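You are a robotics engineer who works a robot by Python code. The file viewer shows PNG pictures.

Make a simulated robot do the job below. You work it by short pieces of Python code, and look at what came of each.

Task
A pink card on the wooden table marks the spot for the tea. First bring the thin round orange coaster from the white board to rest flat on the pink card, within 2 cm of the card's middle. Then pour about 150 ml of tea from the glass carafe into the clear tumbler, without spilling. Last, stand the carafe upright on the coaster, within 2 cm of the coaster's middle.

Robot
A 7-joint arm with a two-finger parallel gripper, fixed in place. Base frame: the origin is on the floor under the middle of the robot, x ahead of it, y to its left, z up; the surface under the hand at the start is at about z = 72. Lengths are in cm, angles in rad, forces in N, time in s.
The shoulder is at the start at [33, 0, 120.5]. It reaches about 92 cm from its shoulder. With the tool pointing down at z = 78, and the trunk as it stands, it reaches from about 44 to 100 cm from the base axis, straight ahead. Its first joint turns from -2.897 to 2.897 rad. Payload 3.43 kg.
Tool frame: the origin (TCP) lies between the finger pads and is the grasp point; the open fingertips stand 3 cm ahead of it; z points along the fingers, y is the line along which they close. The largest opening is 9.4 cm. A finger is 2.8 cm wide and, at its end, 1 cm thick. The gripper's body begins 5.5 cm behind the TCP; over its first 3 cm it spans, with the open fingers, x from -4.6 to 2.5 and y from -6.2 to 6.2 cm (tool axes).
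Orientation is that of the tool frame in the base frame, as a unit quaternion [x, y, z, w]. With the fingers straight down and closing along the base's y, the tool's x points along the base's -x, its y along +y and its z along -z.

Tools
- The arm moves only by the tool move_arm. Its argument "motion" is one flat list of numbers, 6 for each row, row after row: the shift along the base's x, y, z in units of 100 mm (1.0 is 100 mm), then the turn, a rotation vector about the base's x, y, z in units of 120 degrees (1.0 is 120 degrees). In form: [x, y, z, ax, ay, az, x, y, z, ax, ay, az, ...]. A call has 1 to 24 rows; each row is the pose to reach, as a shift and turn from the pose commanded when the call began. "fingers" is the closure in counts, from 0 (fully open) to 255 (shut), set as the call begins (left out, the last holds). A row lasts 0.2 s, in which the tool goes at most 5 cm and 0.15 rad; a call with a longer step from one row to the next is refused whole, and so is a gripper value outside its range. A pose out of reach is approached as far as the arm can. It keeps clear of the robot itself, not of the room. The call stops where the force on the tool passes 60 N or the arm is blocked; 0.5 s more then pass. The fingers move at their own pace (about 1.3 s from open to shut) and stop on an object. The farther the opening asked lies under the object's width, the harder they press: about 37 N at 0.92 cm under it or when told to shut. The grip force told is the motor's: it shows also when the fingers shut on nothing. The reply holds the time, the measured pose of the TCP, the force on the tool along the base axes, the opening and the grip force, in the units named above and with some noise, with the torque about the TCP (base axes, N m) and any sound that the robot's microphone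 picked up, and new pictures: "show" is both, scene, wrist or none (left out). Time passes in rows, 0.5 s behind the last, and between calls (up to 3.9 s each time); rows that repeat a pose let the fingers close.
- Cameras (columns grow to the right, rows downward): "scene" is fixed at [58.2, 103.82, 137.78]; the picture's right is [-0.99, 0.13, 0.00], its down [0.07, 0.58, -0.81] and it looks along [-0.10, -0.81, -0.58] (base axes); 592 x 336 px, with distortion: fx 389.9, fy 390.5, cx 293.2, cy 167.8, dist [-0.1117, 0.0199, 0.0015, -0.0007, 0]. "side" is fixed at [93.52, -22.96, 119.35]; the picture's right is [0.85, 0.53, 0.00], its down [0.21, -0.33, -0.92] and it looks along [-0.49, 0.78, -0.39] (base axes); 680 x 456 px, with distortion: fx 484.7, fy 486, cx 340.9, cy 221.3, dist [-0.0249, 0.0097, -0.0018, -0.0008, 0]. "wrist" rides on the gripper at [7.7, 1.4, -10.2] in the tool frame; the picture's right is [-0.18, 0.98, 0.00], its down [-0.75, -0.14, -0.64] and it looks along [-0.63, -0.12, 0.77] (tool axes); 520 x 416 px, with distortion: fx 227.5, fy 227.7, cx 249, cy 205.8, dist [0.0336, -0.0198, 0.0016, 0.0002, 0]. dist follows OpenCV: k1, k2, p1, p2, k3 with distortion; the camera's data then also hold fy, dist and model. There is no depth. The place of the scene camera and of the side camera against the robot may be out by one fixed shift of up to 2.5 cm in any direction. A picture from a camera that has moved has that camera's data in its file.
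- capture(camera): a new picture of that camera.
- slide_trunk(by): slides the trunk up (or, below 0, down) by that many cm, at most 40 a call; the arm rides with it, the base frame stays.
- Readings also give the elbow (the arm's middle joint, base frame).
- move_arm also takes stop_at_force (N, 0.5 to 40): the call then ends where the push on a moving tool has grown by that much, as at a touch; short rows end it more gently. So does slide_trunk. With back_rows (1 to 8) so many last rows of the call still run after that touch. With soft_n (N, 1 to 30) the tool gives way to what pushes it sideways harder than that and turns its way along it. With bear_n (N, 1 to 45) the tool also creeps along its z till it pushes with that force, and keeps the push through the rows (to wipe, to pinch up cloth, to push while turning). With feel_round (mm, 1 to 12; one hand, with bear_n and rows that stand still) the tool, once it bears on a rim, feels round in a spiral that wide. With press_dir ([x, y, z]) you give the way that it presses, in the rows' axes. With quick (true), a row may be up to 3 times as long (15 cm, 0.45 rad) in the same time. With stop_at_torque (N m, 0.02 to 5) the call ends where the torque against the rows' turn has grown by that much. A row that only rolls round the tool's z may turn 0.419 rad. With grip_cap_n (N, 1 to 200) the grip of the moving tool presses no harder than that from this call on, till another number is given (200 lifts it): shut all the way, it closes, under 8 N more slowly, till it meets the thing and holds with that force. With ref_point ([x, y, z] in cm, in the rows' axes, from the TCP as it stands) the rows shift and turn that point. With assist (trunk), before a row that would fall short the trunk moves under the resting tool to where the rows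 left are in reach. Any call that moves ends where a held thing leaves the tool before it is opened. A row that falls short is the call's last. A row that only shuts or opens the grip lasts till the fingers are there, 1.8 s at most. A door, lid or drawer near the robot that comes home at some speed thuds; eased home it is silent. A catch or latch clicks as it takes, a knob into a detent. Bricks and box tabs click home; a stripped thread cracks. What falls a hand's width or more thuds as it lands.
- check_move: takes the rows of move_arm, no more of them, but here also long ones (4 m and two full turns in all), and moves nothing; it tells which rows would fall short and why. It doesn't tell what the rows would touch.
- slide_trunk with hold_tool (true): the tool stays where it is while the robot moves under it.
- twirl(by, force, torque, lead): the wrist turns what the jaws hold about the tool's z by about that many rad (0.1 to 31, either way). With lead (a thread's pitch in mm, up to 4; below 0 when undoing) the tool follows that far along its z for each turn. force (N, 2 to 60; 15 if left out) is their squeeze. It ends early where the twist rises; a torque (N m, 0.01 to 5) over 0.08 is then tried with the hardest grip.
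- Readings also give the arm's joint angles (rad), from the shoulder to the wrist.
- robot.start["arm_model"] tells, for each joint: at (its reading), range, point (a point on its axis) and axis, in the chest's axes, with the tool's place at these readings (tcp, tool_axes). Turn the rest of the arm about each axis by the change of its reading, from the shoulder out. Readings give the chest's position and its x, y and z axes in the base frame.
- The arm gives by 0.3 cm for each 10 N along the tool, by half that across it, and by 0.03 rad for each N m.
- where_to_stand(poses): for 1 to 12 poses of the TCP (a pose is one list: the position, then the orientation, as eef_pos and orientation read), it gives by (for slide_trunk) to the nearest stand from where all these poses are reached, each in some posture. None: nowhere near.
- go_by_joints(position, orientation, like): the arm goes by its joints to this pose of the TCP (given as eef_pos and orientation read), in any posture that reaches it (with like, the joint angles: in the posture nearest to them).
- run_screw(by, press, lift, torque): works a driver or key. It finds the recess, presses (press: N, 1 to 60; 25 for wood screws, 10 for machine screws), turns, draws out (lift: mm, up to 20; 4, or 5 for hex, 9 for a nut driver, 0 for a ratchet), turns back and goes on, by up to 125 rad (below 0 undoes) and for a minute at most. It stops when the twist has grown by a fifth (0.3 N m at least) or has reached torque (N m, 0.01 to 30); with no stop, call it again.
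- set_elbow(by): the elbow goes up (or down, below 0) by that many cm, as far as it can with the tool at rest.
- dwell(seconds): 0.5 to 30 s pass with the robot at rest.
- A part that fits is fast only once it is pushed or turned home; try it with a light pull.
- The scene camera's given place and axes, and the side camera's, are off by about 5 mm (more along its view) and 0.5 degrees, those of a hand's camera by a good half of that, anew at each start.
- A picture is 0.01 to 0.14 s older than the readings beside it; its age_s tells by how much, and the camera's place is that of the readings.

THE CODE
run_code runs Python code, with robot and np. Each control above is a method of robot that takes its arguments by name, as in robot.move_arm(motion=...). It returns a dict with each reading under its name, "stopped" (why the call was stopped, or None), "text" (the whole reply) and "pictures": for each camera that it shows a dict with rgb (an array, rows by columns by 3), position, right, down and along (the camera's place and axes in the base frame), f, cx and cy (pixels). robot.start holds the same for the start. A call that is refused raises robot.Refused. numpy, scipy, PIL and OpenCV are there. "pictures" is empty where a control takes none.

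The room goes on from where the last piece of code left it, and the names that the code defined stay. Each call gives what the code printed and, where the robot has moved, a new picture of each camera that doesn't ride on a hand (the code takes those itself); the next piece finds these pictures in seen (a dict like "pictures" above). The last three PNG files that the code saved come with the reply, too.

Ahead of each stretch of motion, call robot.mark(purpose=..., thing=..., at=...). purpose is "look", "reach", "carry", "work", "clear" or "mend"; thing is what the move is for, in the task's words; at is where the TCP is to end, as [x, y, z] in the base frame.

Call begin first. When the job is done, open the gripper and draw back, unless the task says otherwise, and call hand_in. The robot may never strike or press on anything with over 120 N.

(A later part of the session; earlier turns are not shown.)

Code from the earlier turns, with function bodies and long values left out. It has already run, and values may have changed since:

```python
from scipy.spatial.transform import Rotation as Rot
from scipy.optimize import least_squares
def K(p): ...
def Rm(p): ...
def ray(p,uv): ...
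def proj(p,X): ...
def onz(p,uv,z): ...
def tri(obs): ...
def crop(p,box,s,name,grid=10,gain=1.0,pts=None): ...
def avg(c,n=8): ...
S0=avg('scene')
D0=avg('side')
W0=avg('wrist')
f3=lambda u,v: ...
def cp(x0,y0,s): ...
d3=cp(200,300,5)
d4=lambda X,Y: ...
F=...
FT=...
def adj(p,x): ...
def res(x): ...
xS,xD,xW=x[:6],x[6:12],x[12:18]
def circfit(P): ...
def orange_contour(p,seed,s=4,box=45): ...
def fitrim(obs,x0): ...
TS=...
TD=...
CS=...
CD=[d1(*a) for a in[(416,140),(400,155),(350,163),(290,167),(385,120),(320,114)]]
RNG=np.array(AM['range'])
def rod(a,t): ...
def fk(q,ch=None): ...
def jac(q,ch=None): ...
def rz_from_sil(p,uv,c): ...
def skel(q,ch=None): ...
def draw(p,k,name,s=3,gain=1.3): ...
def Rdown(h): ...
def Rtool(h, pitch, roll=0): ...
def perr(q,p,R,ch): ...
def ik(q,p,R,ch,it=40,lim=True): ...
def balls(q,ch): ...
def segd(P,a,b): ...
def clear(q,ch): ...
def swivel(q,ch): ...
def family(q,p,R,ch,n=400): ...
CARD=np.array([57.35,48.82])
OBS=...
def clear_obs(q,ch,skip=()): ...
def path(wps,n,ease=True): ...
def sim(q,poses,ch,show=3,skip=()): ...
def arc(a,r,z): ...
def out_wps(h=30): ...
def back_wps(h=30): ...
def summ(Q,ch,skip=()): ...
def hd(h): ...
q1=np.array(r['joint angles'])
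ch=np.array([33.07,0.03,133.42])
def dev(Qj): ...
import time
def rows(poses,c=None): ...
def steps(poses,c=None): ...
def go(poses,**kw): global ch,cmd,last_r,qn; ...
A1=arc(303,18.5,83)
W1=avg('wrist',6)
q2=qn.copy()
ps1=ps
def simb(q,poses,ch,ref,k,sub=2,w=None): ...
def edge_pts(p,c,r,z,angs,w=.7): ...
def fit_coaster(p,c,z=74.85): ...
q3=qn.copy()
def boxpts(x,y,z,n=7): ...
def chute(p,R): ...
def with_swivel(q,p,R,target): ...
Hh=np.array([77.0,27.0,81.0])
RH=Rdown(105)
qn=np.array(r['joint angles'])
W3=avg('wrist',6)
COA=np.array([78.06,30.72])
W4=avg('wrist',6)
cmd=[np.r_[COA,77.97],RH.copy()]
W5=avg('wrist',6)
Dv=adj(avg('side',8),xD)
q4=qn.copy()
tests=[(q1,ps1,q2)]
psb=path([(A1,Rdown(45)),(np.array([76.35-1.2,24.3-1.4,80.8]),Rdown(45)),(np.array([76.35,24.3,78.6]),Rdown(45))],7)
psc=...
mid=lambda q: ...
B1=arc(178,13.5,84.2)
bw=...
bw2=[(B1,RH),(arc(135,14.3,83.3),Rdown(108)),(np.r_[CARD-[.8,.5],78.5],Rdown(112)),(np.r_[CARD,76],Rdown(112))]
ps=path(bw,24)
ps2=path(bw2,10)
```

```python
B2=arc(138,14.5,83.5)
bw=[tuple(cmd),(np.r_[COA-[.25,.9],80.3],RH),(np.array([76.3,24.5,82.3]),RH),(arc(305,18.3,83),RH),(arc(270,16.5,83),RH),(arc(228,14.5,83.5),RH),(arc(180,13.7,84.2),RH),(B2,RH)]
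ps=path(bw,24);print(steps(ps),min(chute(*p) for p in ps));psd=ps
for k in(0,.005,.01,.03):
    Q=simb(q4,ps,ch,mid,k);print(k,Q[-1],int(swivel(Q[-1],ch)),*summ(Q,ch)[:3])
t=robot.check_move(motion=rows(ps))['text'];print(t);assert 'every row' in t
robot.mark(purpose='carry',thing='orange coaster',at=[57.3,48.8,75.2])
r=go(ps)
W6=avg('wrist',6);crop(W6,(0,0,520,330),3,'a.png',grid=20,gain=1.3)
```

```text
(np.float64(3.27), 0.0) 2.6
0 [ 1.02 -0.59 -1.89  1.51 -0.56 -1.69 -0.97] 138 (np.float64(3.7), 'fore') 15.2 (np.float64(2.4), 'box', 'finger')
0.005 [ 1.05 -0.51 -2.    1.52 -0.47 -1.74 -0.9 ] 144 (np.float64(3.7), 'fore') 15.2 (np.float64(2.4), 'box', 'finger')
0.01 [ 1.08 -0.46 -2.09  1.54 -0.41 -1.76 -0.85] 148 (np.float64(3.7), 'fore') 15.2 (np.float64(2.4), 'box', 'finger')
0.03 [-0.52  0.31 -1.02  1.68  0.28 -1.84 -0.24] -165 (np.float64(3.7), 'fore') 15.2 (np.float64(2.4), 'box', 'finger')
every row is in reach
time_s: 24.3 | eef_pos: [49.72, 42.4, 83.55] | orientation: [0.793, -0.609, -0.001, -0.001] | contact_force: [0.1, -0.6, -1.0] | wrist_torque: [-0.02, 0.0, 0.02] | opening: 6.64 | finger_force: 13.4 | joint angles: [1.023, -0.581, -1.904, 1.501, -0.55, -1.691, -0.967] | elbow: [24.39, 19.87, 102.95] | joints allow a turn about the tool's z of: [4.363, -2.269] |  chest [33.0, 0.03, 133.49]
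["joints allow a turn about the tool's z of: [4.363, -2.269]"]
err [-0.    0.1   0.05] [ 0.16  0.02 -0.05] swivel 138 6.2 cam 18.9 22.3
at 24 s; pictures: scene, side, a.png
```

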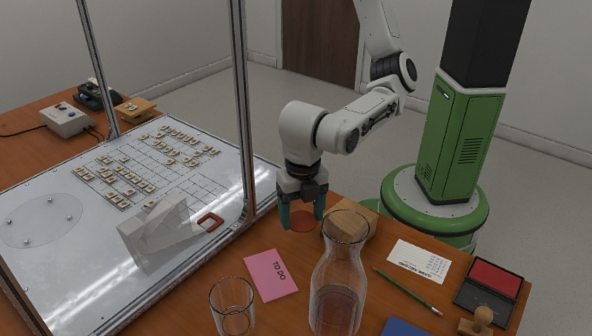

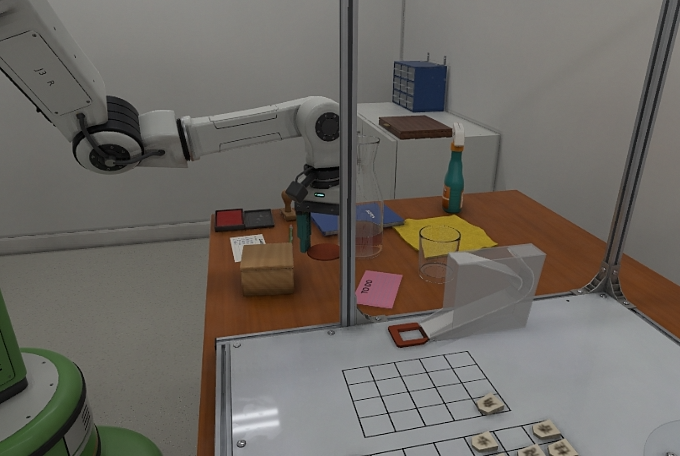

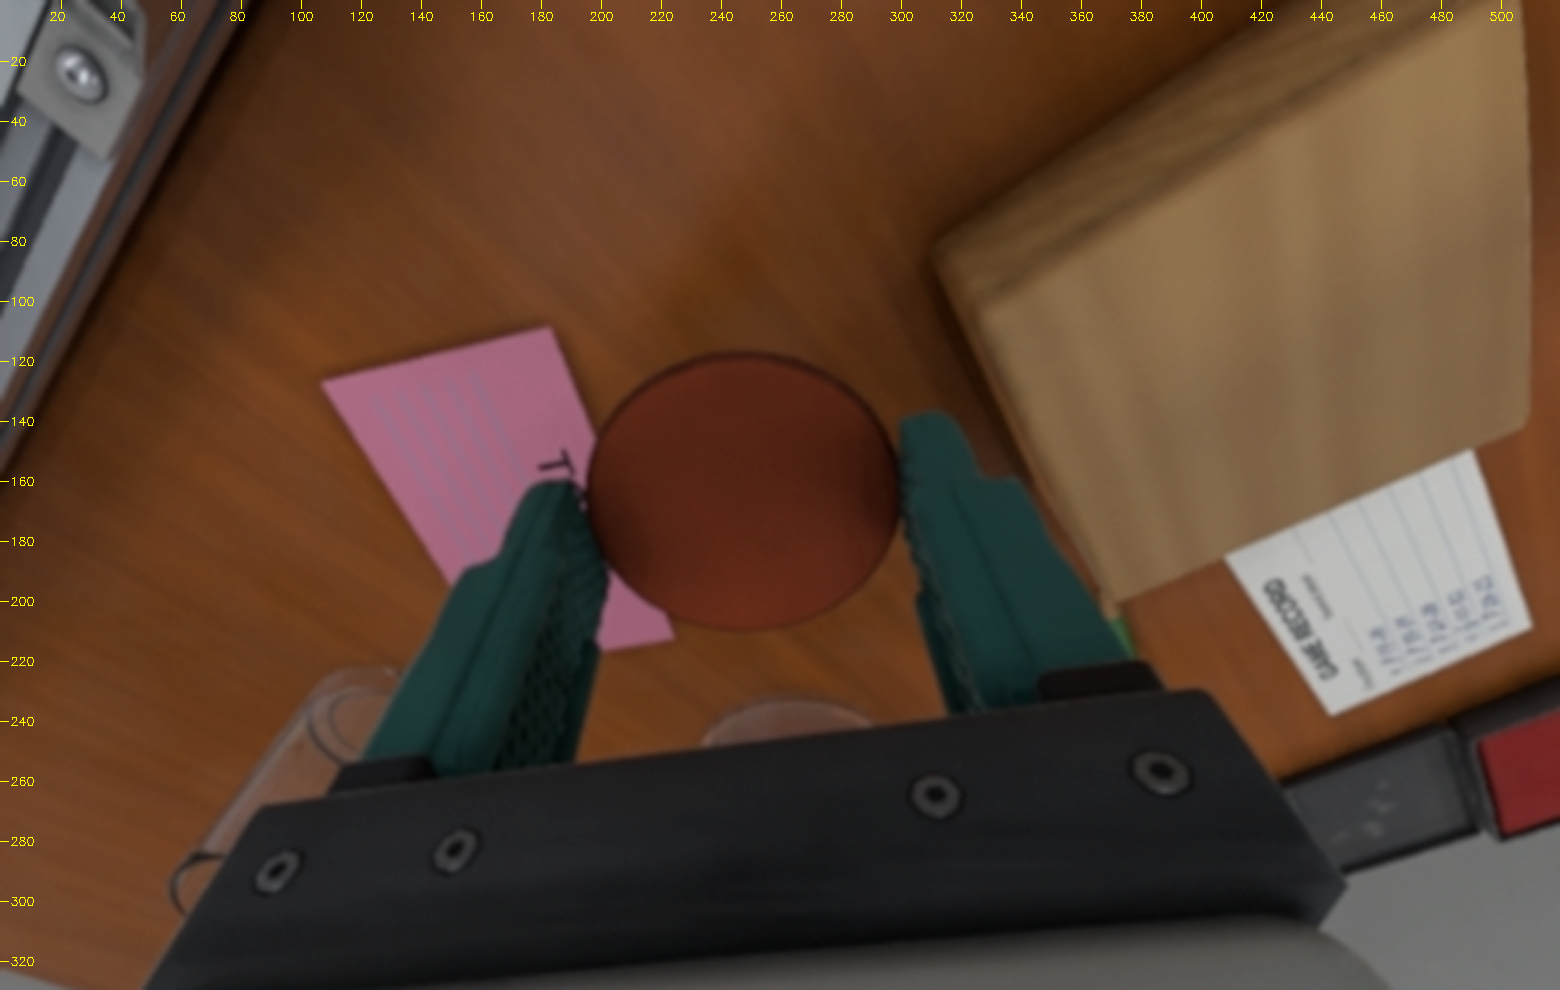

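```python
q5=qn.copy()
c3=cp(0,0,3);c4=cp(100,20,4)
F['ca'][0]['W6']=c3(320,381);F['cb'][0]['W6']=c3(552,326);F['cc'][0]['W6']=c3(676,638)
F['w2'][0]['W6']=c3(1534,627);F['w3'][0]['W6']=c3(1331,716);F['w1'][0]['W6']=c3(1472,447)
F['w1'][0].pop('W6')
F['sc2'][0]['W6']=c3(80,74);F['sc2'][0]['W1']=c3(1356,570)
F['g1'][0]['W1']=c3(1018,374);F['g2'][0]['W1']=c3(584,455);F['g3'][0]['W1']=c3(626,561)
F['g1'][0]['W3']=c4(1304,307);F['g4'][0]['W3']=c4(18,491)
F['g5']=({'D':d3(1338,256),'W3':c4(483,834),'W4':c4(520,816)},'w')
F['g6']=({'D':d3(907,482),'W3':c4(588,171)},'w')
F['g6']=({'D':d3(1310,413),'W3':c4(541,473)},'w')
F['g7']=({'D':d3(845,332),'W3':c4(1074,455)},'w')
F['g8']=({'D':d3(873,403),'W3':c4(1002,321)},'w')
base={'S':S0,'D':D0,'W':W0,'W1':W1,'W3':W3,'W4':W4,'W6':W6}
def adjw(p,x):
    R=Rm(p);q=dict(p);q['position']=np.array(p['position'])+R.T@x[:3];q['right'],q['down'],q['along']=Rot.from_rotvec(x[3:6]).as_matrix()@R;return q
names=list(F)
X0=np.array([tri([(base[c],u) for c,u in F[n][0].items()])[0] for n in names])
t1=np.array([70.66,17.1,82.84]);R1=Rot.from_quat([-0.383,0.924,-0.001,-0.003]).as_matrix()
FT2=FT+[('D',cp(310,310,9)(378,918),t1+R1@[1.35,-5.65,3]),('D',cp(310,310,9)(594,888),t1+R1@[-1.35,-5.65,3])]
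def res(x,show=False):
    cams={'S':adj(S0,x[:6]),'D':adj(D0,x[6:12])}
    for c in base:
        if c[0]=='W':cams[c]=adjw(base[c],x[12:18])
    sh=x[18:21];pl=dict(zip('tbw',x[21:24]));X=x[24:].reshape(-1,3);r=[]
    for n,P in zip(names,X):
        for c,u in F[n][0].items():
            e=proj(cams[c],P)-u;r+=list(e/(.4 if len(c)==1 else 1.))
            if show and abs(e).max()>1.5:print(n,c,e)
        if F[n][1]: r.append((P[2]-pl[F[n][1]])/.04)
    for c,u,P in FT2: r+=list((proj(cams[c],P)-u)/.7)
    r+=list((x[0:3]-sh)/.4)+list((x[6:9]-sh)/.4)+list(sh/1.3)+list(x[12:15]/.25)
    r+=list(x[3:6]/.007)+list(x[9:12]/.007)+list(x[15:18]/.005)+[(pl['w']-74.95)/.08]
    return np.array(r)
sol=least_squares(res,np.r_[xS,xD,np.zeros(6),1.3,-.4,.3,72,78,74.9,X0.ravel()],loss='soft_l1');x=sol.x;res(x,True)
print(sol.cost,x[:18].reshape(3,6)*[1,1,1,57,57,57],x[18:24]);PTS=dict(zip(names,x[24:].reshape(-1,3)))
xS,xD,xWc=x[:6],x[6:12],x[12:18];S=adj(S0,xS);D=adj(D0,xD);ZT=x[21]
print([PTS[k] for k in('ca','cb','cc','cd')]);CARD=np.mean([PTS[k] for k in('ca','cb','cc','cd')],0)[:2];print('card',CARD)
tr=fitrim([(S,TS),(D,TD)],[65,60,80,3.7]);cr=fitrim([(S,CS),(D,CD)],[48,62,96,3.3]);print(tr,cr)
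Sv=adj(avg('scene',8),xS);Dv=adj(avg('side',8),xD)
t=np.linspace(0,6.28,40);ring=lambda c,r,z:np.c_[c[0]+r*np.cos(t),c[1]+r*np.sin(t),np.full_like(t,z)]
crop(Sv,(190,190,400,336),6,'a.png',gain=1.4,pts=proj(Sv,np.vstack([ring(tr[0],tr[0][3],tr[0][2]),ring(cr[0],cr[0][3],cr[0][2]),[PTS[k] for k in('ca','cb','cc','cd')]])))
```

```text
g6 W3 [-34.03  29.11]
86.91658348387008 [[ 1.36 -0.65  0.39  0.06  0.42  0.04]
 [ 0.98 -0.03 -0.02  0.28  0.14  0.03]
 [-0.   -0.02  0.25  0.21 -0.01 -0.26]] [ 1.12 -0.31  0.17 72.15 78.12 74.84]
[array([62.89, 44.03, 72.17]), array([55.51, 41.72, 72.15]), array([51.74, 54.07, 72.16]), array([59.07, 56.32, 72.16])]
card [57.3  49.04]
(array([64.68, 60.22, 81.1 ,  3.9 ]), np.float64(0.40449228223529077)) (array([45.99, 61.63, 96.98,  3.63]), np.float64(0.34407288839559697))
at 24 s; pictures: a.png
```

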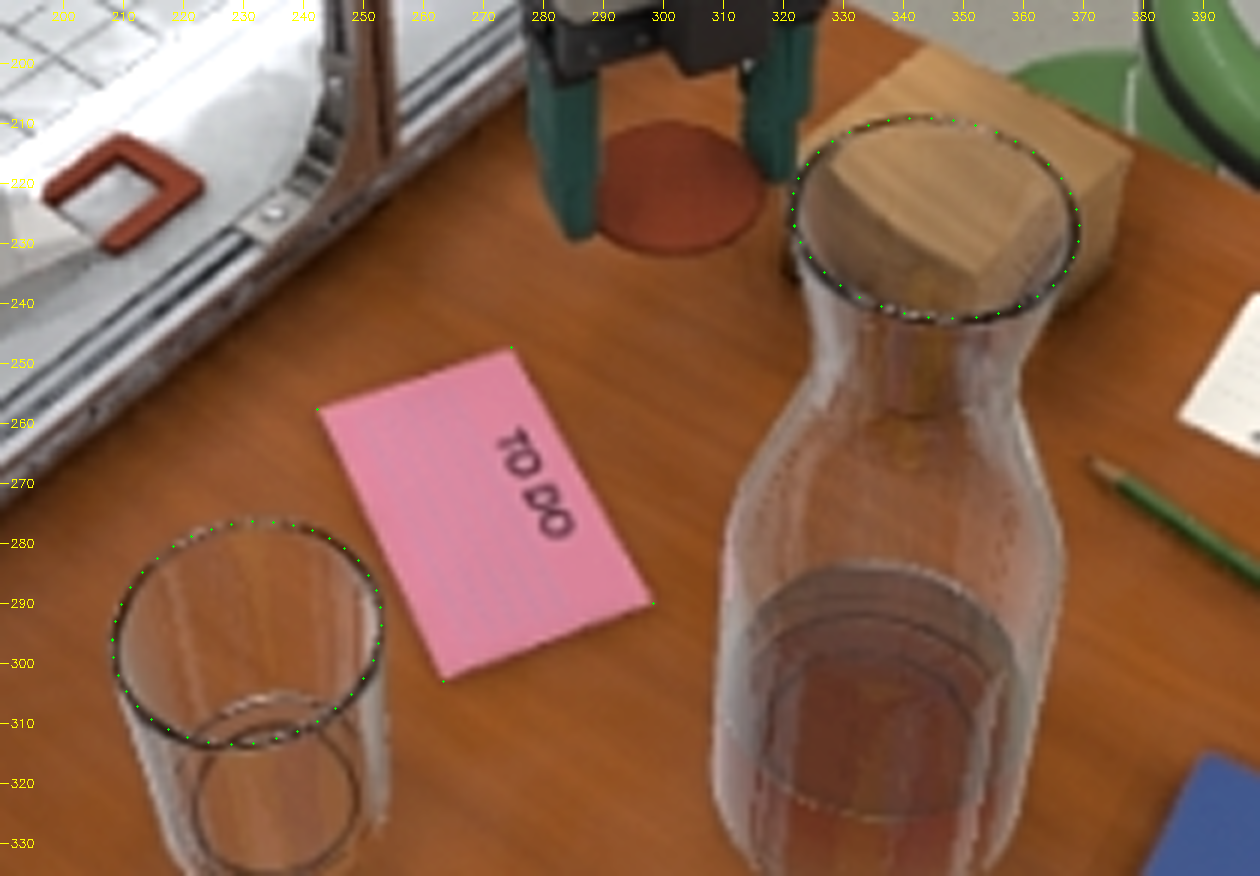

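```python
F.pop('g6');names=list(F);X0=np.array([PTS[n] for n in names])
sol=least_squares(res,np.r_[x[:24],X0.ravel()],loss='soft_l1');x=sol.x;res(x,True)
print(sol.cost,x[:18].reshape(3,6)*[1,1,1,57,57,57],x[18:24]);PTS=dict(zip(names,x[24:].reshape(-1,3)))
xS,xD,xWc=x[:6],x[6:12],x[12:18];S=adj(S0,xS);D=adj(D0,xD);ZT=x[21]
CARD=np.mean([PTS[k] for k in('ca','cb','cc','cd')],0)[:2];print('card',CARD)
tr=fitrim([(S,TS),(D,TD)],[65,60,80,3.7]);cr=fitrim([(S,CS),(D,CD)],[48,62,96,3.3]);print(tr,cr)
TUM=tr[0][:2];CAR=cr[0][:2];OBS['carafe']=(CAR,5,86);OBS['cartop']=(CAR,3.8,97);OBS['tumbler']=(TUM,4.1,81.1)
RC=Rdown(110)
ps2=path([tuple(cmd),(np.r_[CARD-[1.2,1.2],79.5],Rdown(109)),(np.r_[CARD,76],RC),(np.r_[CARD,75.15],RC)],10)
print('to card');Q2=sim(q5,ps2,ch,2)
H=50;G=np.r_[CAR,91.6]
def Rt(h,p,r):return Rtool(h,p,r)
cw=[(np.r_[CARD,75.15],RC),(np.r_[CARD-[.6,.9],80],Rt(H,3,-63)),(np.array([52.5,46.5,87.5]),Rt(H,28,-100)),(np.array([45,48,91]),Rt(H,60,-145)),(G-hd(H)*10.5,Rt(H,85,-176)),(G-hd(H)*7,Rt(H,90,-180)),(G,Rt(H,90,-180))]
print('to carafe');ps3=path(cw,30);print(steps(ps3,cw[0]));Q3=sim(Q2[-1],ps3,ch,2)
lf=hd(H+90)
pw=[(G,Rt(H,90,-180)),(G+[1,1,3],Rt(H,90,-180)),(np.r_[TUM,92]+lf*8,Rt(H,90,-130)),(np.r_[TUM,87.5]+lf*6,Rt(H,90,-85))]
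print('pour');Q4=sim(Q3[-1],path(pw,24),ch,3,skip=('carafe','cartop'))
rw=[pw[3],pw[2],(np.array([52,60,94]),Rt(H,90,-180)),(np.r_[CARD,94],Rt(45,90,-180)),(np.r_[CARD,91.9],Rt(45,90,-180)),(np.r_[CARD,91.9]-hd(45)*10,Rt(45,90,-180))]
print('place');Q5=sim(Q4[-1],path(rw,30),ch,3,skip=('carafe','cartop'))
```

```text
24.591106722193295 [[ 1.36 -0.64  0.38  0.06  0.42  0.05]
 [ 0.98 -0.04  0.03  0.26  0.12  0.04]
 [ 0.01 -0.03  0.26  0.21  0.   -0.25]] [ 1.12 -0.31  0.19 72.14 78.12 74.84]
card [57.3  49.04]
(array([64.68, 60.23, 81.1 ,  3.9 ]), np.float64(0.40601785127773177)) (array([45.99, 61.64, 96.98,  3.63]), np.float64(0.346090780518452))
to card
  [51.6 43.9 83.1] [ 1.13 -0.61 -1.96  1.41 -0.57 -1.66 -0.99] 137 4.8 cam 19.1 23.9 2.6 box finger 
  [54.  46.  81.7] [ 1.27 -0.66 -2.03  1.25 -0.58 -1.58 -1.02] 134 3.9 cam 20.1 25.6 4.1 box finger 
  [55.8 47.6 79.9] [ 1.38 -0.7  -2.08  1.08 -0.59 -1.49 -1.02] 132 4.0 cam 21.6 26.5 2.7 cartop wrist 
  [57.1 48.8 77.3] [ 1.5  -0.73 -2.14  0.89 -0.61 -1.38 -1.  ] 129 4.8 cam 24.0 27.0 1.6 cartop wrist 
  [57.3 49.  75.2] [ 1.55 -0.74 -2.17  0.77 -0.62 -1.3  -0.98] 127 4.9 cam 23.6 27.1 1.6 cartop wrist 
to carafe
(np.float64(3.03), 0.118)
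  [57.1 48.7 77.1] [ 1.48 -0.71 -2.13  0.92 -0.6  -1.37 -1.03] 130 4.5 cam 24.0 26.9 1.9 cartop wrist 
  [56.6 48.  80.5] [ 1.37 -0.67 -2.1   1.14 -0.57 -1.46 -1.12] 135 3.7 cam 21.1 26.4 3.3 cartop wrist 
  [55.5 47.3 83.4] [ 1.21 -0.57 -2.1   1.37 -0.53 -1.48 -1.27] 142 3.1 cam 19.1 25.0 5.5 tumbler finger 
  [54.2 46.8 85.6] [ 1.07 -0.45 -2.11  1.56 -0.47 -1.46 -1.39] 150 2.8 cam 18.1 23.1 6.6 box finger 
  [52.8 46.5 87.3] [ 0.95 -0.32 -2.12  1.7  -0.4  -1.41 -1.47] 158 3.1 cam 18.1 21.9 6.9 box finger 
  [51.2 46.6 88.5] [ 0.83 -0.19 -2.17  1.77 -0.44 -1.34 -1.48] 166 4.8 cam 20.0 22.7 6.9 carafe finger 
  [49.4 46.8 89.5] [ 0.74 -0.08 -2.23  1.79 -0.53 -1.26 -1.46] 173 7.1 cam 22.8 23.8 5.3 cartop finger 
  [47.4 47.3 90.4] [ 0.67  0.01 -2.3   1.79 -0.64 -1.18 -1.45] 179 9.7 cam 23.9 25.5 4.0 cartop finger 
  [45.5 47.9 90.9] [ 0.61  0.09 -2.35  1.77 -0.77 -1.09 -1.45] -175 12.3 cam 24.9 27.1 3.7 cartop finger 
  [43.2 48.8 91.2] [ 0.58  0.09 -2.37  1.67 -1.   -1.03 -1.43] -175 16.0 finger 27.1 27.0 4.0 cartop finger 
  [40.7 50.6 91.5] [ 0.56  0.02 -2.36  1.53 -1.28 -0.96 -1.41] -178 18.8 finger 30.4 25.2 4.7 cartop finger 
  [39.3 53.1 91.6] [ 0.61 -0.06 -2.32  1.37 -1.61 -0.84 -1.35] 176 21.3 body 33.7 23.2 5.1 cartop finger 
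  [42.3 57.2 91.6] [ 0.84 -0.19 -2.28  1.19 -2.06 -0.65 -1.15] 170 20.7 body 34.5 22.5 1.4 cartop finger 
  [44.8 60.3 91.6] [ 1.02 -0.28 -2.31  1.1  -2.25 -0.56 -1.04] 167 20.8 body 34.3 23.0 -0.1 cartop finger 
  [46.  61.6 91.6] [ 1.1  -0.32 -2.33  1.05 -2.33 -0.53 -0.98] 166 20.6 wrist 34.3 23.7 0.0 cartop finger 
pour
  [46.9 62.6 94.6] [ 1.08 -0.34 -2.29  1.12 -2.27 -0.47 -1.09] 164 20.7 fore 32.4 23.3 5.5 box wrist 
  [50.1 63.8 94.3] [ 1.25 -0.37 -2.39  1.06 -2.36 -0.43 -0.76] 166 17.8 fore 30.5 25.4 5.6 box wrist 
  [54.5 64.8 93.5] [ 1.47 -0.4  -2.55  0.97 -2.48 -0.39 -0.35] 170 13.8 fore 29.1 26.9 5.6 box wrist 
  [57.9 65.3 92.4] [ 1.59 -0.44 -2.57  0.9  -2.71 -0.36  0.12] 171 10.6 fore 29.2 27.1 6.2 tumbler finger 
  [59.  65.3 91.3] [ 1.63 -0.46 -2.57  0.85 -2.84 -0.36  0.49] 172 9.4 fore 28.5 27.1 4.3 tumbler finger 
  [59.7 65.1 90. ] [ 1.64 -0.45 -2.57  0.84 -2.86 -0.38  0.78] 172 9.0 fore 28.7 27.1 3.1 tumbler finger SHORT
  [60.  64.5 88.3] [ 1.63 -0.43 -2.57  0.85 -2.86 -0.39  1.05] 172 8.7 fore 29.3 27.1 2.4 tumbler finger SHORT
  [60.1 64.1 87.5] [ 1.63 -0.42 -2.57  0.85 -2.86 -0.4   1.18] 173 8.6 fore 29.7 27.1 2.2 tumbler finger SHORT
place
  [60.  64.6 88.4] [ 1.63 -0.43 -2.57  0.85 -2.86 -0.39  1.05] 172 8.8 fore 29.3 27.1 2.5 tumbler finger SHORT
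  [59.6 65.2 90.2] [ 1.64 -0.46 -2.57  0.84 -2.86 -0.37  0.76] 172 9.1 fore 28.5 27.1 3.2 tumbler finger SHORT
  [58.8 65.4 91.7] [ 1.6  -0.46 -2.51  0.88 -2.86 -0.35  0.43] 170 9.7 fore 28.9 27.1 4.8 tumbler finger 
  [57.1 64.9 92.7] [ 1.46 -0.44 -2.37  0.97 -2.85 -0.31  0.07] 166 11.2 fore 28.8 26.9 6.9 box wrist 
  [54.  63.1 93.6] [ 1.2  -0.4  -2.14  1.12 -2.79 -0.28 -0.33] 160 12.9 wrist 28.6 24.9 6.3 box wrist 
  [52.  60.4 94. ] [ 0.94 -0.36 -1.89  1.26 -2.75 -0.25 -0.69] 157 13.4 wrist 28.8 21.5 6.4 box wrist 
  [55.  53.2 94. ] [ 0.55 -0.25 -1.51  1.44 -2.54 -0.22 -0.84] 160 9.2 body 24.6 19.7 5.9 box wrist 
  [57.3 49.  91.9] [ 0.25 -0.18 -1.21  1.45 -2.46 -0.27 -0.83] 166 4.8 body 24.4 20.8 4.8 box wrist 
  [53.7 45.4 91.9] [-0.19 -0.28 -0.77  1.59 -2.55 -0.26 -0.77] 160 5.6 body 25.1 17.1 5.7 box wrist 
  [50.2 42.  91.9] [-0.39 -0.39 -0.57  1.69 -2.61 -0.28 -0.73] 154 5.8 finger 26.6 14.5 7.6 box wrist
at 24 s; pictures: none, as the robot has not moved
```

```python
PL=CARD+[0.05,-0.1]
ps=path([tuple(cmd),(np.r_[PL-[1.3,1.2],79.6],Rdown(109)),(np.r_[PL,76.1],RC)],9)
r=go(ps)
ps=[(np.r_[PL,z],RC) for z in np.arange(75.9,74.7,-.1)]
m=rows(ps)
r=robot.move_arm(motion=m,stop_at_force=2.5);print(r['text']);last_r=r;qn=np.array(r['joint angles'])
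W7=adjw(avg('wrist',6),xWc);crop(W7,(60,0,460,280),3,'a.png',grid=20,gain=1.4,pts=proj(W7,np.array([PTS[k] for k in('ca','cb','cc','cd')])))
```

```text
time_s: 26.5 | eef_pos: [57.26, 49.03, 76.2] | orientation: [0.818, -0.575, -0.002, -0.002] | contact_force: [-0.3, 0.3, -0.2] | wrist_torque: [-0.01, -0.01, -0.01] | opening: 6.64 | finger_force: 14.1 | joint angles: [1.527, -0.74, -2.136, 0.824, -0.621, -1.33, -0.995] | elbow: [34.99, 26.46, 107.4] | joints allow a turn about the tool's z of: [4.014, -2.094] |  chest [33.0, 0.03, 133.49]
["joints allow a turn about the tool's z of: [4.014, -2.094]"]
err [-0.09  0.09  0.1 ] [ 0.32  0.06 -0.21] swivel 127 4.9 cam 24.1 27.1
time_s: 29.2
eef_pos: [57.38, 48.94, 75.3]
orientation: [0.818, -0.575, -0.002, -0.002]
contact_force: [0.1, 0.2, 2.3]
wrist_torque: [-0.02, 0.02, 0.01]
opening: 6.64
finger_force: 13.0
joint angles: [1.552, -0.744, -2.145, 0.775, -0.627, -1.295, -0.983]
elbow: [35.66, 26.79, 107.44]
joints allow a turn about the tool's z of: [4.014, -2.094]
trunk travel left (down, up): [-53.0, 8.0]
chest position: [33.0, 0.03, 133.49]
chest axes: [[1.0, 0.0, -0.0001], [0.0, 1.0, -0.0001], [0.0001, 0.0001, 1.0]]
stopped in row 11: the force on the tool changed by as much as was asked; the commanded pose now lies on the row's line, as far along as the tool got
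at 29 s; pictures: scene, side, a.png
```

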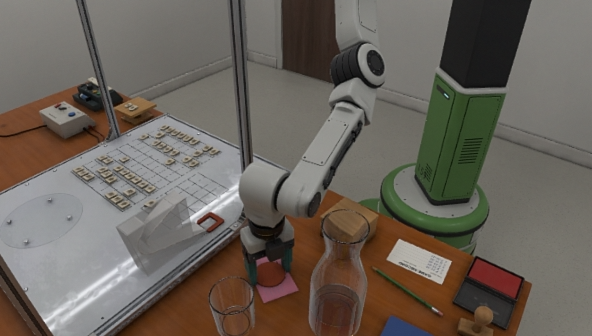

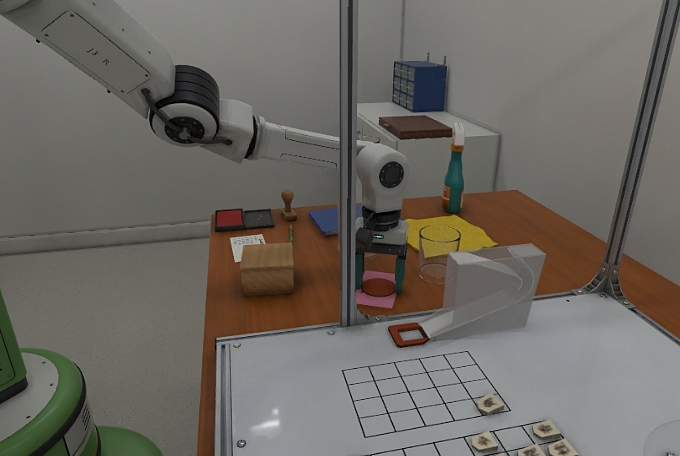

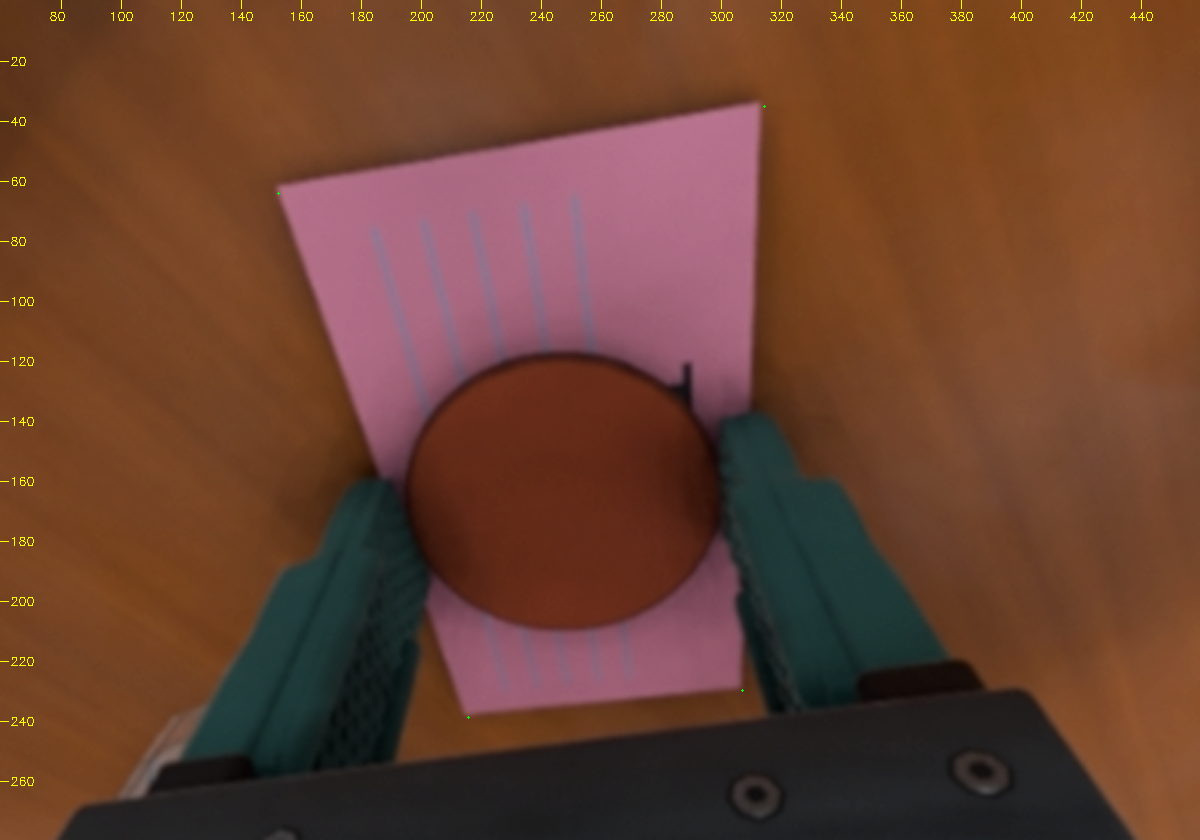

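```python
q6=qn.copy();cmd=[np.r_[PL,75.28],RC.copy()]
NZ=91.7;LIPZ=97.1-NZ;LIPR=3.7
def pour_pose(H,th,back,lipz):
    # th tilt deg; lip 'back' cm short of tumbler centre, at height lipz
    d=hd(H-90);t=np.radians(th);ax=d*np.sin(t)+np.array([0,0,np.cos(t)]);rad=d*np.cos(t)-np.array([0,0,np.sin(t)])
    lip=np.r_[TUM,lipz]-d*back
    return lip-ax*LIPZ-rad*LIPR,Rtool(H,90,-180+th)
G=np.r_[CAR,NZ]
def seqs(H,Hp,a,b):
    cw=[tuple(cmd),(np.r_[PL-[.6,.9],80],Rt(H,3,-113+H)),(np.array(a[:3]),Rt(H,a[3],a[4])),(np.array(b[:3]),Rt(H,b[3],b[4])),(G-hd(H)*10,Rt(H,86,-177)),(G-hd(H)*6.5,Rt(H,90,-180)),(G,Rt(H,90,-180))]
    pw=[(G,Rt(H,90,-180)),(G+[.3,.3,2.5],Rt(H,90,-178)),pour_pose(Hp,35,6,94),pour_pose(Hp,65,3,86.5),pour_pose(Hp,80,1.6,83.2),pour_pose(Hp,97,1.6,82.8)]
    rw=[pw[5],pw[4],pw[3],pw[2],(np.array([53,58.5,94.5]),Rt(Hp,90,-180)),(np.r_[CARD,93.5],Rt(Hp,90,-180)),(np.r_[CARD,92],Rt(Hp,90,-180)),(np.r_[CARD,92]-hd(Hp)*8,Rt(Hp,90,-180))]
    return path(cw,26),path(pw,20),path(rw,26)
for H,Hp in((50,50),(40,42),(60,55)):
  for a,b in(([52.5,46.5,87.5,28,-100],[45,48,91,60,-145]),([52.5,47,87,20,-115],[45,49,90,50,-170]),([53,47,88,40,-80],[45,48.5,91,72,-125]),([51,46,86,15,-130],[42,49,88,35,-190])):
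    s=seqs(H,Hp,a,b);Qa=sim(q6,s[0],ch,0);Qb=sim(Qa[-1],s[1],ch,0);Qc=sim(Qb[-1],s[2],ch,0)
    print(H,a,b,'\n   grasp',Qa[-1],int(swivel(Qa[-1],ch)),*summ(Qa[:-7],ch)[0],*summ(Qa[:-7],ch)[2],'\n   pour',Qb[-1],'lim',summ(Qa+Qb+Qc,ch)[4],'minJ6',round(min(abs(q[5]) for q in Qb+Qc),2))
```

```text
50 [52.5, 46.5, 87.5, 28, -100] [45, 48, 91, 60, -145] 
   grasp [ 1.08 -0.32 -2.31  1.06 -2.34 -0.53 -0.98] 165 2.8 cam 1.8 cartop wrist 
   pour [ 1.63 -0.42 -2.57  0.83 -2.86 -0.42  1.21] lim [1.23 0.42 0.   0.63 0.   0.54 1.5 ] minJ6 0.18
50 [52.5, 47, 87, 20, -115] [45, 49, 90, 50, -170] 
   grasp [ 1.17 -0.3  -2.46  1.04 -2.25 -0.56 -1.02] 169 3.5 cam 1.8 cartop wrist 
   pour [ 1.63 -0.42 -2.57  0.83 -2.86 -0.42  1.21] lim [1.23 0.42 0.   0.63 0.   0.48 0.88] minJ6 0.18
50 [53, 47, 88, 40, -80] [45, 48.5, 91, 72, -125] 
   grasp [ 0.99 -0.35 -2.14  1.08 -2.47 -0.48 -0.92] 161 3.0 cam 1.8 cartop wrist 
   pour [ 1.63 -0.42 -2.57  0.83 -2.86 -0.42  1.21] lim [1.23 0.42 0.   0.63 0.   0.56 1.71] minJ6 0.18
50 [51, 46, 86, 15, -130] [42, 49, 88, 35, -190] 
   grasp [ 1.2  -0.3  -2.5   1.04 -2.22 -0.57 -1.03] 170 3.4 cam 1.8 cartop wrist 
   pour [ 1.63 -0.42 -2.57  0.83 -2.86 -0.42  1.21] lim [1.23 0.42 0.   0.63 0.   0.41 0.45] minJ6 0.18
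40 [52.5, 46.5, 87.5, 28, -100] [45, 48, 91, 60, -145] 
   grasp [ 1.15 -0.4  -2.42  0.91 -2.21 -0.77 -1.08] 165 3.3 cam 1.8 cartop wrist 
   pour [ 1.74 -0.61 -2.57  0.43 -2.86 -0.69  1.15] lim [1.11 0.38 0.   0.14 0.   0.54 1.65] minJ6 0.51
40 [52.5, 47, 87, 20, -115] [45, 49, 90, 50, -170] 
   grasp [ 1.22 -0.38 -2.56  0.9  -2.13 -0.81 -1.1 ] 168 3.6 cam 1.8 cartop wrist 
   pour [ 1.74 -0.61 -2.57  0.43 -2.86 -0.69  1.15] lim [1.11 0.38 0.   0.14 0.   0.49 1.07] minJ6 0.51
40 [53, 47, 88, 40, -80] [45, 48.5, 91, 72, -125] 
   grasp [ 1.07 -0.42 -2.27  0.93 -2.31 -0.73 -1.04] 161 3.5 cam 1.8 cartop wrist 
   pour [ 1.74 -0.61 -2.57  0.43 -2.86 -0.69  1.15] lim [1.11 0.38 0.   0.14 0.   0.57 1.71] minJ6 0.51
40 [51, 46, 86, 15, -130] [42, 49, 88, 35, -190] 
   grasp [ 1.22 -0.38 -2.57  0.9  -2.13 -0.81 -1.1 ] 168 3.5 cam 1.8 cartop wrist 
   pour [ 1.74 -0.61 -2.57  0.43 -2.86 -0.69  1.15] lim [1.11 0.38 0.   0.14 0.   0.42 0.57] minJ6 0.51
60 [52.5, 46.5, 87.5, 28, -100] [45, 48, 91, 60, -145] 
   grasp [ 1.09 -0.25 -2.26  1.19 -2.62 -0.28 -0.7 ] 168 2.4 cam 1.8 cartop wrist 
   pour [ 1.57 -0.33 -2.57  1.01 -2.86 -0.29  1.25] lim [1.29 0.42 0.   0.7  0.   0.53 1.32] minJ6 0.15
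60 [52.5, 47, 87, 20, -115] [45, 49, 90, 50, -170] 
   grasp [ 1.19 -0.24 -2.42  1.17 -2.49 -0.32 -0.79] 171 3.4 cam 1.8 cartop wrist 
   pour [ 1.57 -0.33 -2.57  1.01 -2.86 -0.29  1.25] lim [1.29 0.42 0.   0.74 0.   0.47 0.73] minJ6 0.15
60 [53, 47, 88, 40, -80] [45, 48.5, 91, 72, -125] 
   grasp [-0.68  0.41 -1.28  1.08 -1.49 -0.8  -1.1 ] -148 2.1 cam 1.8 cartop wrist 
   pour [-0.79  0.65 -1.28  0.57 -1.58 -0.78  1.08] lim [1.35 0.42 0.16 0.41 1.08 0.56 1.7 ] minJ6 0.42
60 [51, 46, 86, 15, -130] [42, 49, 88, 35, -190] 
   grasp [ 1.21 -0.23 -2.45  1.16 -2.47 -0.33 -0.8 ] 172 3.4 cam 1.8 cartop wrist 
   pour [ 1.57 -0.33 -2.57  1.01 -2.86 -0.29  1.25] lim [1.29 0.43 0.   0.78 0.   0.4  0.25] minJ6 0.15
at 29 s; pictures: none, as the robot has not moved
```

```python
def pour_pose(H,th,back,lipz,r0=0):
    d=hd(H-90);t=np.radians(th);ax=d*np.sin(t)+np.array([0,0,np.cos(t)]);rad=d*np.cos(t)-np.array([0,0,np.sin(t)])
    lip=np.r_[TUM,lipz]-d*back
    return lip-ax*LIPZ-rad*LIPR,Rtool(H,90,r0+th)
def rest(H,r0):
    pw=[(G-hd(H)*9,Rt(H,90,r0)),(G,Rt(H,90,r0)),(G+[.3,.3,2.5],Rt(H,90,r0+2)),pour_pose(H,35,6,94,r0),pour_pose(H,65,3,86.5,r0),pour_pose(H,80,1.6,83.2,r0),pour_pose(H,97,1.6,82.8,r0)]
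    rw=[pw[6],pw[5],pw[4],pw[3],(np.array([53,58.5,94.5]),Rt(H,90,r0)),(np.r_[CARD,93.5],Rt(H,90,r0)),(np.r_[CARD,92],Rt(H,90,r0)),(np.r_[CARD,92]-hd(H)*8,Rt(H,90,r0))]
    return pw[0],path(pw,20),path(rw,22)
LIFT=(np.r_[PL-[1.,1.3],81],Rdown(105));ql=sim(q6,path([tuple(cmd),LIFT],4),ch,0)[-1];print(ql)
for H in(45,55):
  for r0,seed in((0,[1.2,-.5,-1.7,1.2,.3,.5,-.6]),(-180,[1.1,-.3,-2.2,1.2,-2.2,-.6,-1.]),(-180,[-.7,.3,-1.1,1.2,-1.5,-.8,-1.1])):
    pre,pp,pr=rest(H,r0);qs,e=ik(np.array(seed),*pre,ch,100);last=np.zeros(7);print('H',H,'r0',r0,e<1e-4)
    for qq in family(qs,*pre,ch,70):
        if np.linalg.norm(qq-last)>.55:
            last=qq;Qb=sim(qq,pp,ch,0);Qc=sim(Qb[-1],pr,ch,0);sm=summ(Qb+Qc,ch,('carafe','cartop','tumbler'))
            if sm[4].min()<.1:continue
            Qj=[ql+(qq-ql)*s for s in np.linspace(0,1,21)];sj=summ(Qj,ch)
            print('  ',qq,int(swivel(qq,ch)),'lim',sm[4].min(),'J6',round(min(abs(q[5]) for q in Qb+Qc),2),'dq',sm[6],*sm[0],*sm[2],'trunk',min(clear(q,ch)[3] for q in Qb+Qc),'| joint path',*sj[0],*sj[2],*dev(Qj))
```

```text
[ 1.38 -0.72 -2.06  1.1  -0.62 -1.5  -0.98]
H 45 r0 0 True
   [ 0.49 -0.88 -1.3   1.36 -0.17  0.45 -0.68] 98 lim 0.17 J6 0.1 dq 0.18 4.8 body 3.7 box cam trunk 6.2 | joint path 4.0 cam -3.4 cartop body 11.0 80.8 34.0
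H 45 r0 -180 True
H 45 r0 -180 True
H 55 r0 0 True
   [ 0.56 -0.96 -1.03  1.33 -1.1   0.58  0.09] 89 lim 0.18 J6 0.34 dq 0.16 3.0 body 3.7 box cam trunk 7.5 | joint path 4.0 cam -1.5 carafe finger 8.5 81.0 28.0
   [ 0.44 -0.82 -1.22  1.39 -0.67  0.38 -0.16] 104 lim 0.32 J6 0.11 dq 0.16 3.0 body 3.7 box cam trunk 9.4 | joint path 4.0 cam -1.5 carafe finger 8.8 80.7 28.0
   [ 0.07 -0.35 -1.37  1.74  1.53  0.3  -1.89] 150 lim 0.38 J6 0.11 dq 0.33 3.0 body 3.7 box cam trunk 6.4 | joint path 4.0 cam -2.3 carafe body 11.9 78.8 37.0
   [-0.2  -0.05 -1.4   1.74  1.74  0.65 -1.84] 176 lim 0.21 J6 0.55 dq 0.43 3.0 body 3.7 box cam trunk 27.1 | joint path 4.0 cam -2.3 box cam 13.4 76.8 37.0
H 55 r0 -180 True
H 55 r0 -180 True
   [-0.57  0.7  -2.07  1.35 -0.95 -1.44 -1.08] -118 lim 0.13 J6 0.94 dq 0.2 2.0 fore 2.7 box wrist trunk 27.1 | joint path 4.0 cam -4.2 box body 19.2 70.9 55.0
   [-0.43  0.43 -1.8   1.32 -1.27 -1.17 -1.22] -142 lim 0.21 J6 0.86 dq 0.22 2.7 fore 2.4 box wrist trunk 27.1 | joint path 4.0 cam -3.9 box body 15.8 72.5 46.0
   [-0.4   0.18 -1.48  1.31 -1.59 -0.89 -1.26] -164 lim 0.18 J6 0.52 dq 0.37 3.0 body 2.3 box wrist trunk 27.1 | joint path 4.0 cam -2.8 box body 13.3 73.8 40.0
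   [-1.08  0.04 -0.58  1.31 -1.8  -0.73 -1.23] -177 lim 0.15 J6 0.12 dq 0.35 3.0 body 2.3 box wrist trunk 21.4 | joint path 4.0 cam -4.2 box body 20.2 70.3 57.0
   [-1.49  0.03 -0.15  1.32 -1.83 -0.71 -1.23] -178 lim 0.38 J6 0.17 dq 0.26 3.0 body 2.4 box wrist trunk 23.3 | joint path 2.9 finger -4.8 box flange 24.9 68.0 70.0
   [-1.9   0.03  0.29  1.32 -1.86 -0.69 -1.22] 179 lim 0.29 J6 0.21 dq 0.25 3.0 body 2.4 box wrist trunk 24.9 | joint path 0.1 finger -4.8 box flange 29.4 66.1 84.0
   [-2.32  0.04  0.72  1.32 -1.88 -0.67 -1.21] 178 lim 0.1 J6 0.25 dq 0.25 3.0 body 2.4 box wrist trunk 23.7 | joint path -2.7 finger -4.8 box flange 33.5 64.6 99.0
at 29 s; pictures: none, as the robot has not moved
```

```python
r0=-180
def rest2(Hg,Hp,Hc):
    pw=[(G-hd(Hg)*9,Rt(Hg,90,r0)),(G,Rt(Hg,90,r0)),(G+[.3,.3,2.5],Rt(Hg,90,r0+2)),pour_pose((Hg+Hp)/2,35,6,94,r0),pour_pose(Hp,65,3,86.5,r0),pour_pose(Hp,80,1.6,83.2,r0),pour_pose(Hp,97,1.6,82.8,r0)]
    rw=[pw[6],pw[5],pw[4],pour_pose(Hp,35,6,94,r0),(np.array([53,58.5,94.5]),Rt((Hp+Hc)/2,90,r0)),(np.r_[CARD,93.5],Rt(Hc,90,r0)),(np.r_[CARD,92],Rt(Hc,90,r0)),(np.r_[CARD,92]-hd(Hc)*8,Rt(Hc,90,r0))]
    return pw[0],path(pw,20),path(rw,22)
for Hg,Hp,Hc in((50,52,35),):
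    pre,pp,pr=rest2(Hg,Hp,Hc)
    for j1 in(-.8,-1.1,-1.4):
        qs,e=ik(np.array([j1,.03,-1.66-j1,1.32,-1.8,-.73,-1.23]),*pre,ch,100);print(qs,swivel(qs,ch))
        Qb=sim(qs,pp,ch,4,('carafe','cartop'));Qc=sim(Qb[-1],pr,ch,4,('carafe','cartop'))
```

```text
[-0.9   0.13 -0.93  1.25 -1.64 -0.95 -1.27] -170.935050137363
  [45.8 61.4 91.7] [-0.98  0.36 -0.9   1.01 -1.53 -0.93 -1.17] -158 17.2 fore 29.0 27.1 2.5 box wrist 
  [52.  66.1 93. ] [-0.99  0.52 -0.88  0.82 -1.51 -0.83 -0.67] -151 11.8 fore 23.2 27.1 4.4 box wrist 
  [56.4 67.2 89.7] [-1.01  0.64 -0.95  0.52 -1.61 -0.79  0.13] -139 8.1 fore 19.1 27.1 4.0 box wrist 
  [58.6 65.  85.9] [-1.    0.67 -1.03  0.35 -1.7  -0.81  0.85] -129 6.1 fore 18.5 27.1 1.1 tumbler finger 
  [59.6 64.2 87.1] [-0.89  0.62 -1.04  0.51 -1.7  -0.77  1.07] -134 5.0 fore 19.5 27.1 1.7 tumbler finger 
  [58.6 65.  85.9] [-1.    0.67 -1.03  0.35 -1.7  -0.81  0.84] -130 6.1 fore 18.5 27.1 1.1 tumbler finger 
  [56.  67.3 90. ] [-1.    0.63 -0.95  0.55 -1.61 -0.78  0.07] -140 8.2 fore 19.4 27.1 4.1 box wrist 
  [53.8 64.7 93.5] [-0.95  0.49 -0.86  0.89 -1.49 -0.83 -0.82] -153 11.5 fore 24.2 27.1 4.8 box wrist 
  [55.1 52.9 94.3] [-0.69  0.14 -0.83  1.31 -1.62 -0.82 -1.34] -171 10.0 body 25.1 27.1 4.7 box wrist 
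  [54.  46.7 92. ] [-0.58 -0.05 -0.78  1.4  -1.82 -0.78 -1.27] 176 7.1 finger 26.0 24.4 2.5 box wrist 
  [50.7 44.5 92. ] [-0.59 -0.16 -0.75  1.48 -1.9  -0.77 -1.27] 169 7.2 finger 27.3 21.0 2.8 box wrist 
[-1.16  0.1  -0.61  1.25 -1.7  -0.9  -1.27] -174.75814742011318
  [45.8 61.4 91.7] [-1.16  0.3  -0.59  1.01 -1.68 -0.84 -1.16] -166 18.5 fore 31.0 27.1 2.5 box wrist 
  [52.  66.1 93. ] [-1.11  0.47 -0.59  0.82 -1.7  -0.74 -0.67] -160 13.2 fore 25.2 27.1 4.5 box wrist 
  [56.4 67.2 89.7] [-1.07  0.6  -0.69  0.53 -1.83 -0.73  0.14] -147 8.9 fore 20.4 27.1 4.1 box wrist 
  [58.6 65.  85.9] [-1.03  0.63 -0.78  0.37 -1.93 -0.77  0.86] -135 6.4 fore 19.2 27.1 1.1 tumbler finger 
  [59.6 64.2 87.1] [-0.94  0.58 -0.79  0.52 -1.91 -0.71  1.08] -142 5.5 fore 20.7 27.1 1.7 tumbler finger 
  [58.6 65.  85.9] [-1.03  0.63 -0.78  0.36 -1.92 -0.77  0.85] -135 6.5 fore 19.2 27.1 1.1 tumbler finger 
  [56.  67.3 90. ] [-1.06  0.59 -0.69  0.56 -1.82 -0.72  0.07] -148 9.1 fore 20.7 27.1 4.1 box wrist 
  [53.8 64.7 93.5] [-1.09  0.43 -0.56  0.89 -1.66 -0.74 -0.81] -162 12.8 fore 26.2 27.1 4.8 box wrist 
  [55.1 52.9 94.3] [-0.97  0.11 -0.49  1.31 -1.69 -0.77 -1.34] -175 10.0 body 25.1 27.1 4.7 box wrist 
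  [54.  46.7 92. ] [-0.93 -0.04 -0.47  1.4  -1.79 -0.8  -1.28] 178 7.1 finger 26.0 25.0 2.5 box wrist 
  [50.7 44.5 92. ] [-0.94 -0.12 -0.48  1.47 -1.82 -0.84 -1.29] 174 7.2 finger 27.3 23.0 2.7 box wrist 
[-1.44  0.09 -0.29  1.25 -1.75 -0.87 -1.26] -177.35615925831857
  [45.8 61.4 91.7] [-1.36  0.28 -0.26  1.02 -1.81 -0.76 -1.15] -173 19.5 fore 32.2 27.1 2.5 box wrist 
  [52.  66.1 93. ] [-1.25  0.43 -0.28  0.83 -1.89 -0.66 -0.65] -168 14.3 fore 26.9 27.1 4.5 box wrist 
  [56.4 67.2 89.7] [-1.14  0.57 -0.42  0.54 -2.05 -0.67  0.16] -155 9.6 fore 21.7 27.1 4.1 tumbler finger 
  [58.6 65.  85.9] [-1.07  0.6  -0.52  0.39 -2.16 -0.72  0.87] -142 6.8 fore 20.2 27.1 1.1 tumbler finger 
  [59.6 64.2 87.1] [-1.    0.54 -0.54  0.54 -2.13 -0.66  1.1 ] -149 6.0 fore 22.0 27.1 1.7 tumbler finger 
  [58.6 65.  85.9] [-1.07  0.6  -0.52  0.39 -2.16 -0.72  0.86] -142 6.8 fore 20.2 27.1 1.1 tumbler finger 
  [56.  67.3 90. ] [-1.14  0.56 -0.41  0.57 -2.05 -0.65  0.1 ] -156 9.8 fore 22.2 27.1 4.2 box wrist 
  [53.8 64.7 93.5] [-1.25  0.4  -0.24  0.89 -1.84 -0.66 -0.8 ] -170 13.9 fore 27.9 27.1 4.9 box wrist 
  [55.1 52.9 94.3] [-1.25  0.1  -0.15  1.31 -1.73 -0.73 -1.33] -178 10.0 body 25.1 27.1 4.7 box wrist 
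  [54.  46.7 92. ] [-1.25 -0.04 -0.16  1.4  -1.77 -0.82 -1.29] 179 7.1 finger 26.0 25.4 2.5 box wrist 
  [50.7 44.5 92. ] [-1.28 -0.11 -0.2   1.47 -1.76 -0.89 -1.3 ] 178 7.2 finger 27.3 24.3 2.7 box wrist
at 29 s; pictures: none, as the robot has not moved
```

```python
rng=np.random.default_rng(0);Hg=52
def transit(v,Hg=Hg,n=24):
    return path([tuple(cmd),(np.r_[PL-[.6,.9],79.5],Rt(Hg,2,-111+Hg)),(np.array(v[:3]),Rt(Hg+v[10],v[3],v[4])),(np.array(v[5:8]),Rt(Hg+v[11],v[8],v[9])),(G-hd(Hg)*9.5,Rt(Hg,90,-180))],n)
lo=np.array([51,45.5,84,15,-120,42,46,88,45,-170,-10,-10]);hi=np.array([55,48,92,45,-60,49,51,96,80,-110,25,25])
out=[];t=time.time()
while time.time()-t<45:
    v=lo+(hi-lo)*rng.random(12);ps=transit(v,n=16);Q=simb(q6,ps,ch,mid,0,2)
    if Q[-1][0]<0:
        s=summ(Q[3:],ch);out.append((Q[-1][0],v,Q[-1],s))
    else: out.append((Q[-1][0],v,Q[-1],None))
out.sort(key=lambda o:o[0]);print(len(out))
for o in out[:14]:print(o[1].round(0),o[2],*(o[3][0]+o[3][2] if o[3] else ()),o[3][4].min() if o[3] else '',o[3][6] if o[3] else '')
```

```text
356
[  55.   46.   85.   41.  -66.   42.   47.   93.   73. -134.   -3.   -6.] [-0.56  0.17 -1.35  1.29 -1.57 -0.97 -1.28] 2.9 cam 2.7 box wrist 0.64 0.34
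[  51.   48.   87.   36.  -61.   47.   51.   88.   66. -164.   21.   24.] [-0.54  0.19 -1.39  1.29 -1.55 -0.99 -1.27] 3.1 cam 2.7 box wrist 0.43 0.51
[  51.   47.   89.   43.  -64.   45.   47.   91.   59. -140.   -1.    1.] [-0.54  0.19 -1.39  1.29 -1.55 -0.99 -1.27] 5.6 cam 2.7 box wrist 0.65 0.34
[  51.   46.   85.   44.  -80.   46.   46.   91.   73. -143.   -9.    3.] [-0.53  0.49 -1.83  1.3  -1.16 -1.32 -1.2 ] 4.8 cam 2.8 box wrist 0.32 0.33
[  51.   46.   87.   26.  -74.   48.   48.   89.   77. -161.   11.    8.] [-0.53  0.19 -1.4   1.29 -1.54 -0.99 -1.27] 3.2 cam 2.7 box wrist 0.35 0.56
[  55.   47.   91.   26.  -60.   48.   50.   89.   77. -120.    2.    7.] [-0.53  0.19 -1.4   1.29 -1.54 -1.   -1.27] 3.3 cam 1.9 cartop finger 0.43 0.37
[  53.   47.   91.   27.  -70.   48.   47.   93.   74. -120.    5.   -2.] [-0.52  0.2  -1.43  1.29 -1.53 -1.01 -1.27] 3.6 cam 2.7 box wrist 0.34 0.33
[  51.   48.   91.   19.  -69.   44.   47.   94.   72. -119.   -5.   16.] [-0.52  0.2  -1.43  1.29 -1.53 -1.01 -1.27] 7.0 cam 2.7 box wrist 0.26 0.35
[  52.   47.   87.   40.  -68.   44.   49.   91.   54. -111.   -2.   13.] [-0.52  0.45 -1.79  1.3  -1.2  -1.28 -1.22] 4.4 cam 2.3 cartop finger 0.57 0.29
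[  53.   47.   89.   36.  -61.   46.   48.   94.   77. -169.   -9.   24.] [-0.52  0.45 -1.79  1.3  -1.21 -1.27 -1.22] 6.7 cam 2.8 box wrist 0.27 0.25
[  52.   48.   90.   44.  -70.   47.   49.   89.   60. -112.   -8.   24.] [-0.52  0.44 -1.77  1.3  -1.23 -1.26 -1.22] 5.8 cam 2.8 box wrist 0.37 0.27
[  54.   47.   85.   41.  -71.   43.   50.   92.   71. -154.   -2.   20.] [-0.51  0.44 -1.77  1.3  -1.23 -1.26 -1.22] 3.0 cam 2.8 box wrist 0.38 0.28
[  53.   46.   90.   44.  -75.   48.   49.   90.   50. -113.   -3.   18.] [-0.51  0.42 -1.75  1.3  -1.25 -1.24 -1.23] 3.4 cam 1.6 cartop finger 0.58 0.28
[  54.   46.   85.   35.  -77.   43.   48.   95.   65. -135.   -3.    8.] [-0.51  0.22 -1.47  1.29 -1.5  -1.03 -1.27] 2.3 cam 2.7 box wrist 0.39 0.29
at 29 s; pictures: none, as the robot has not moved
```

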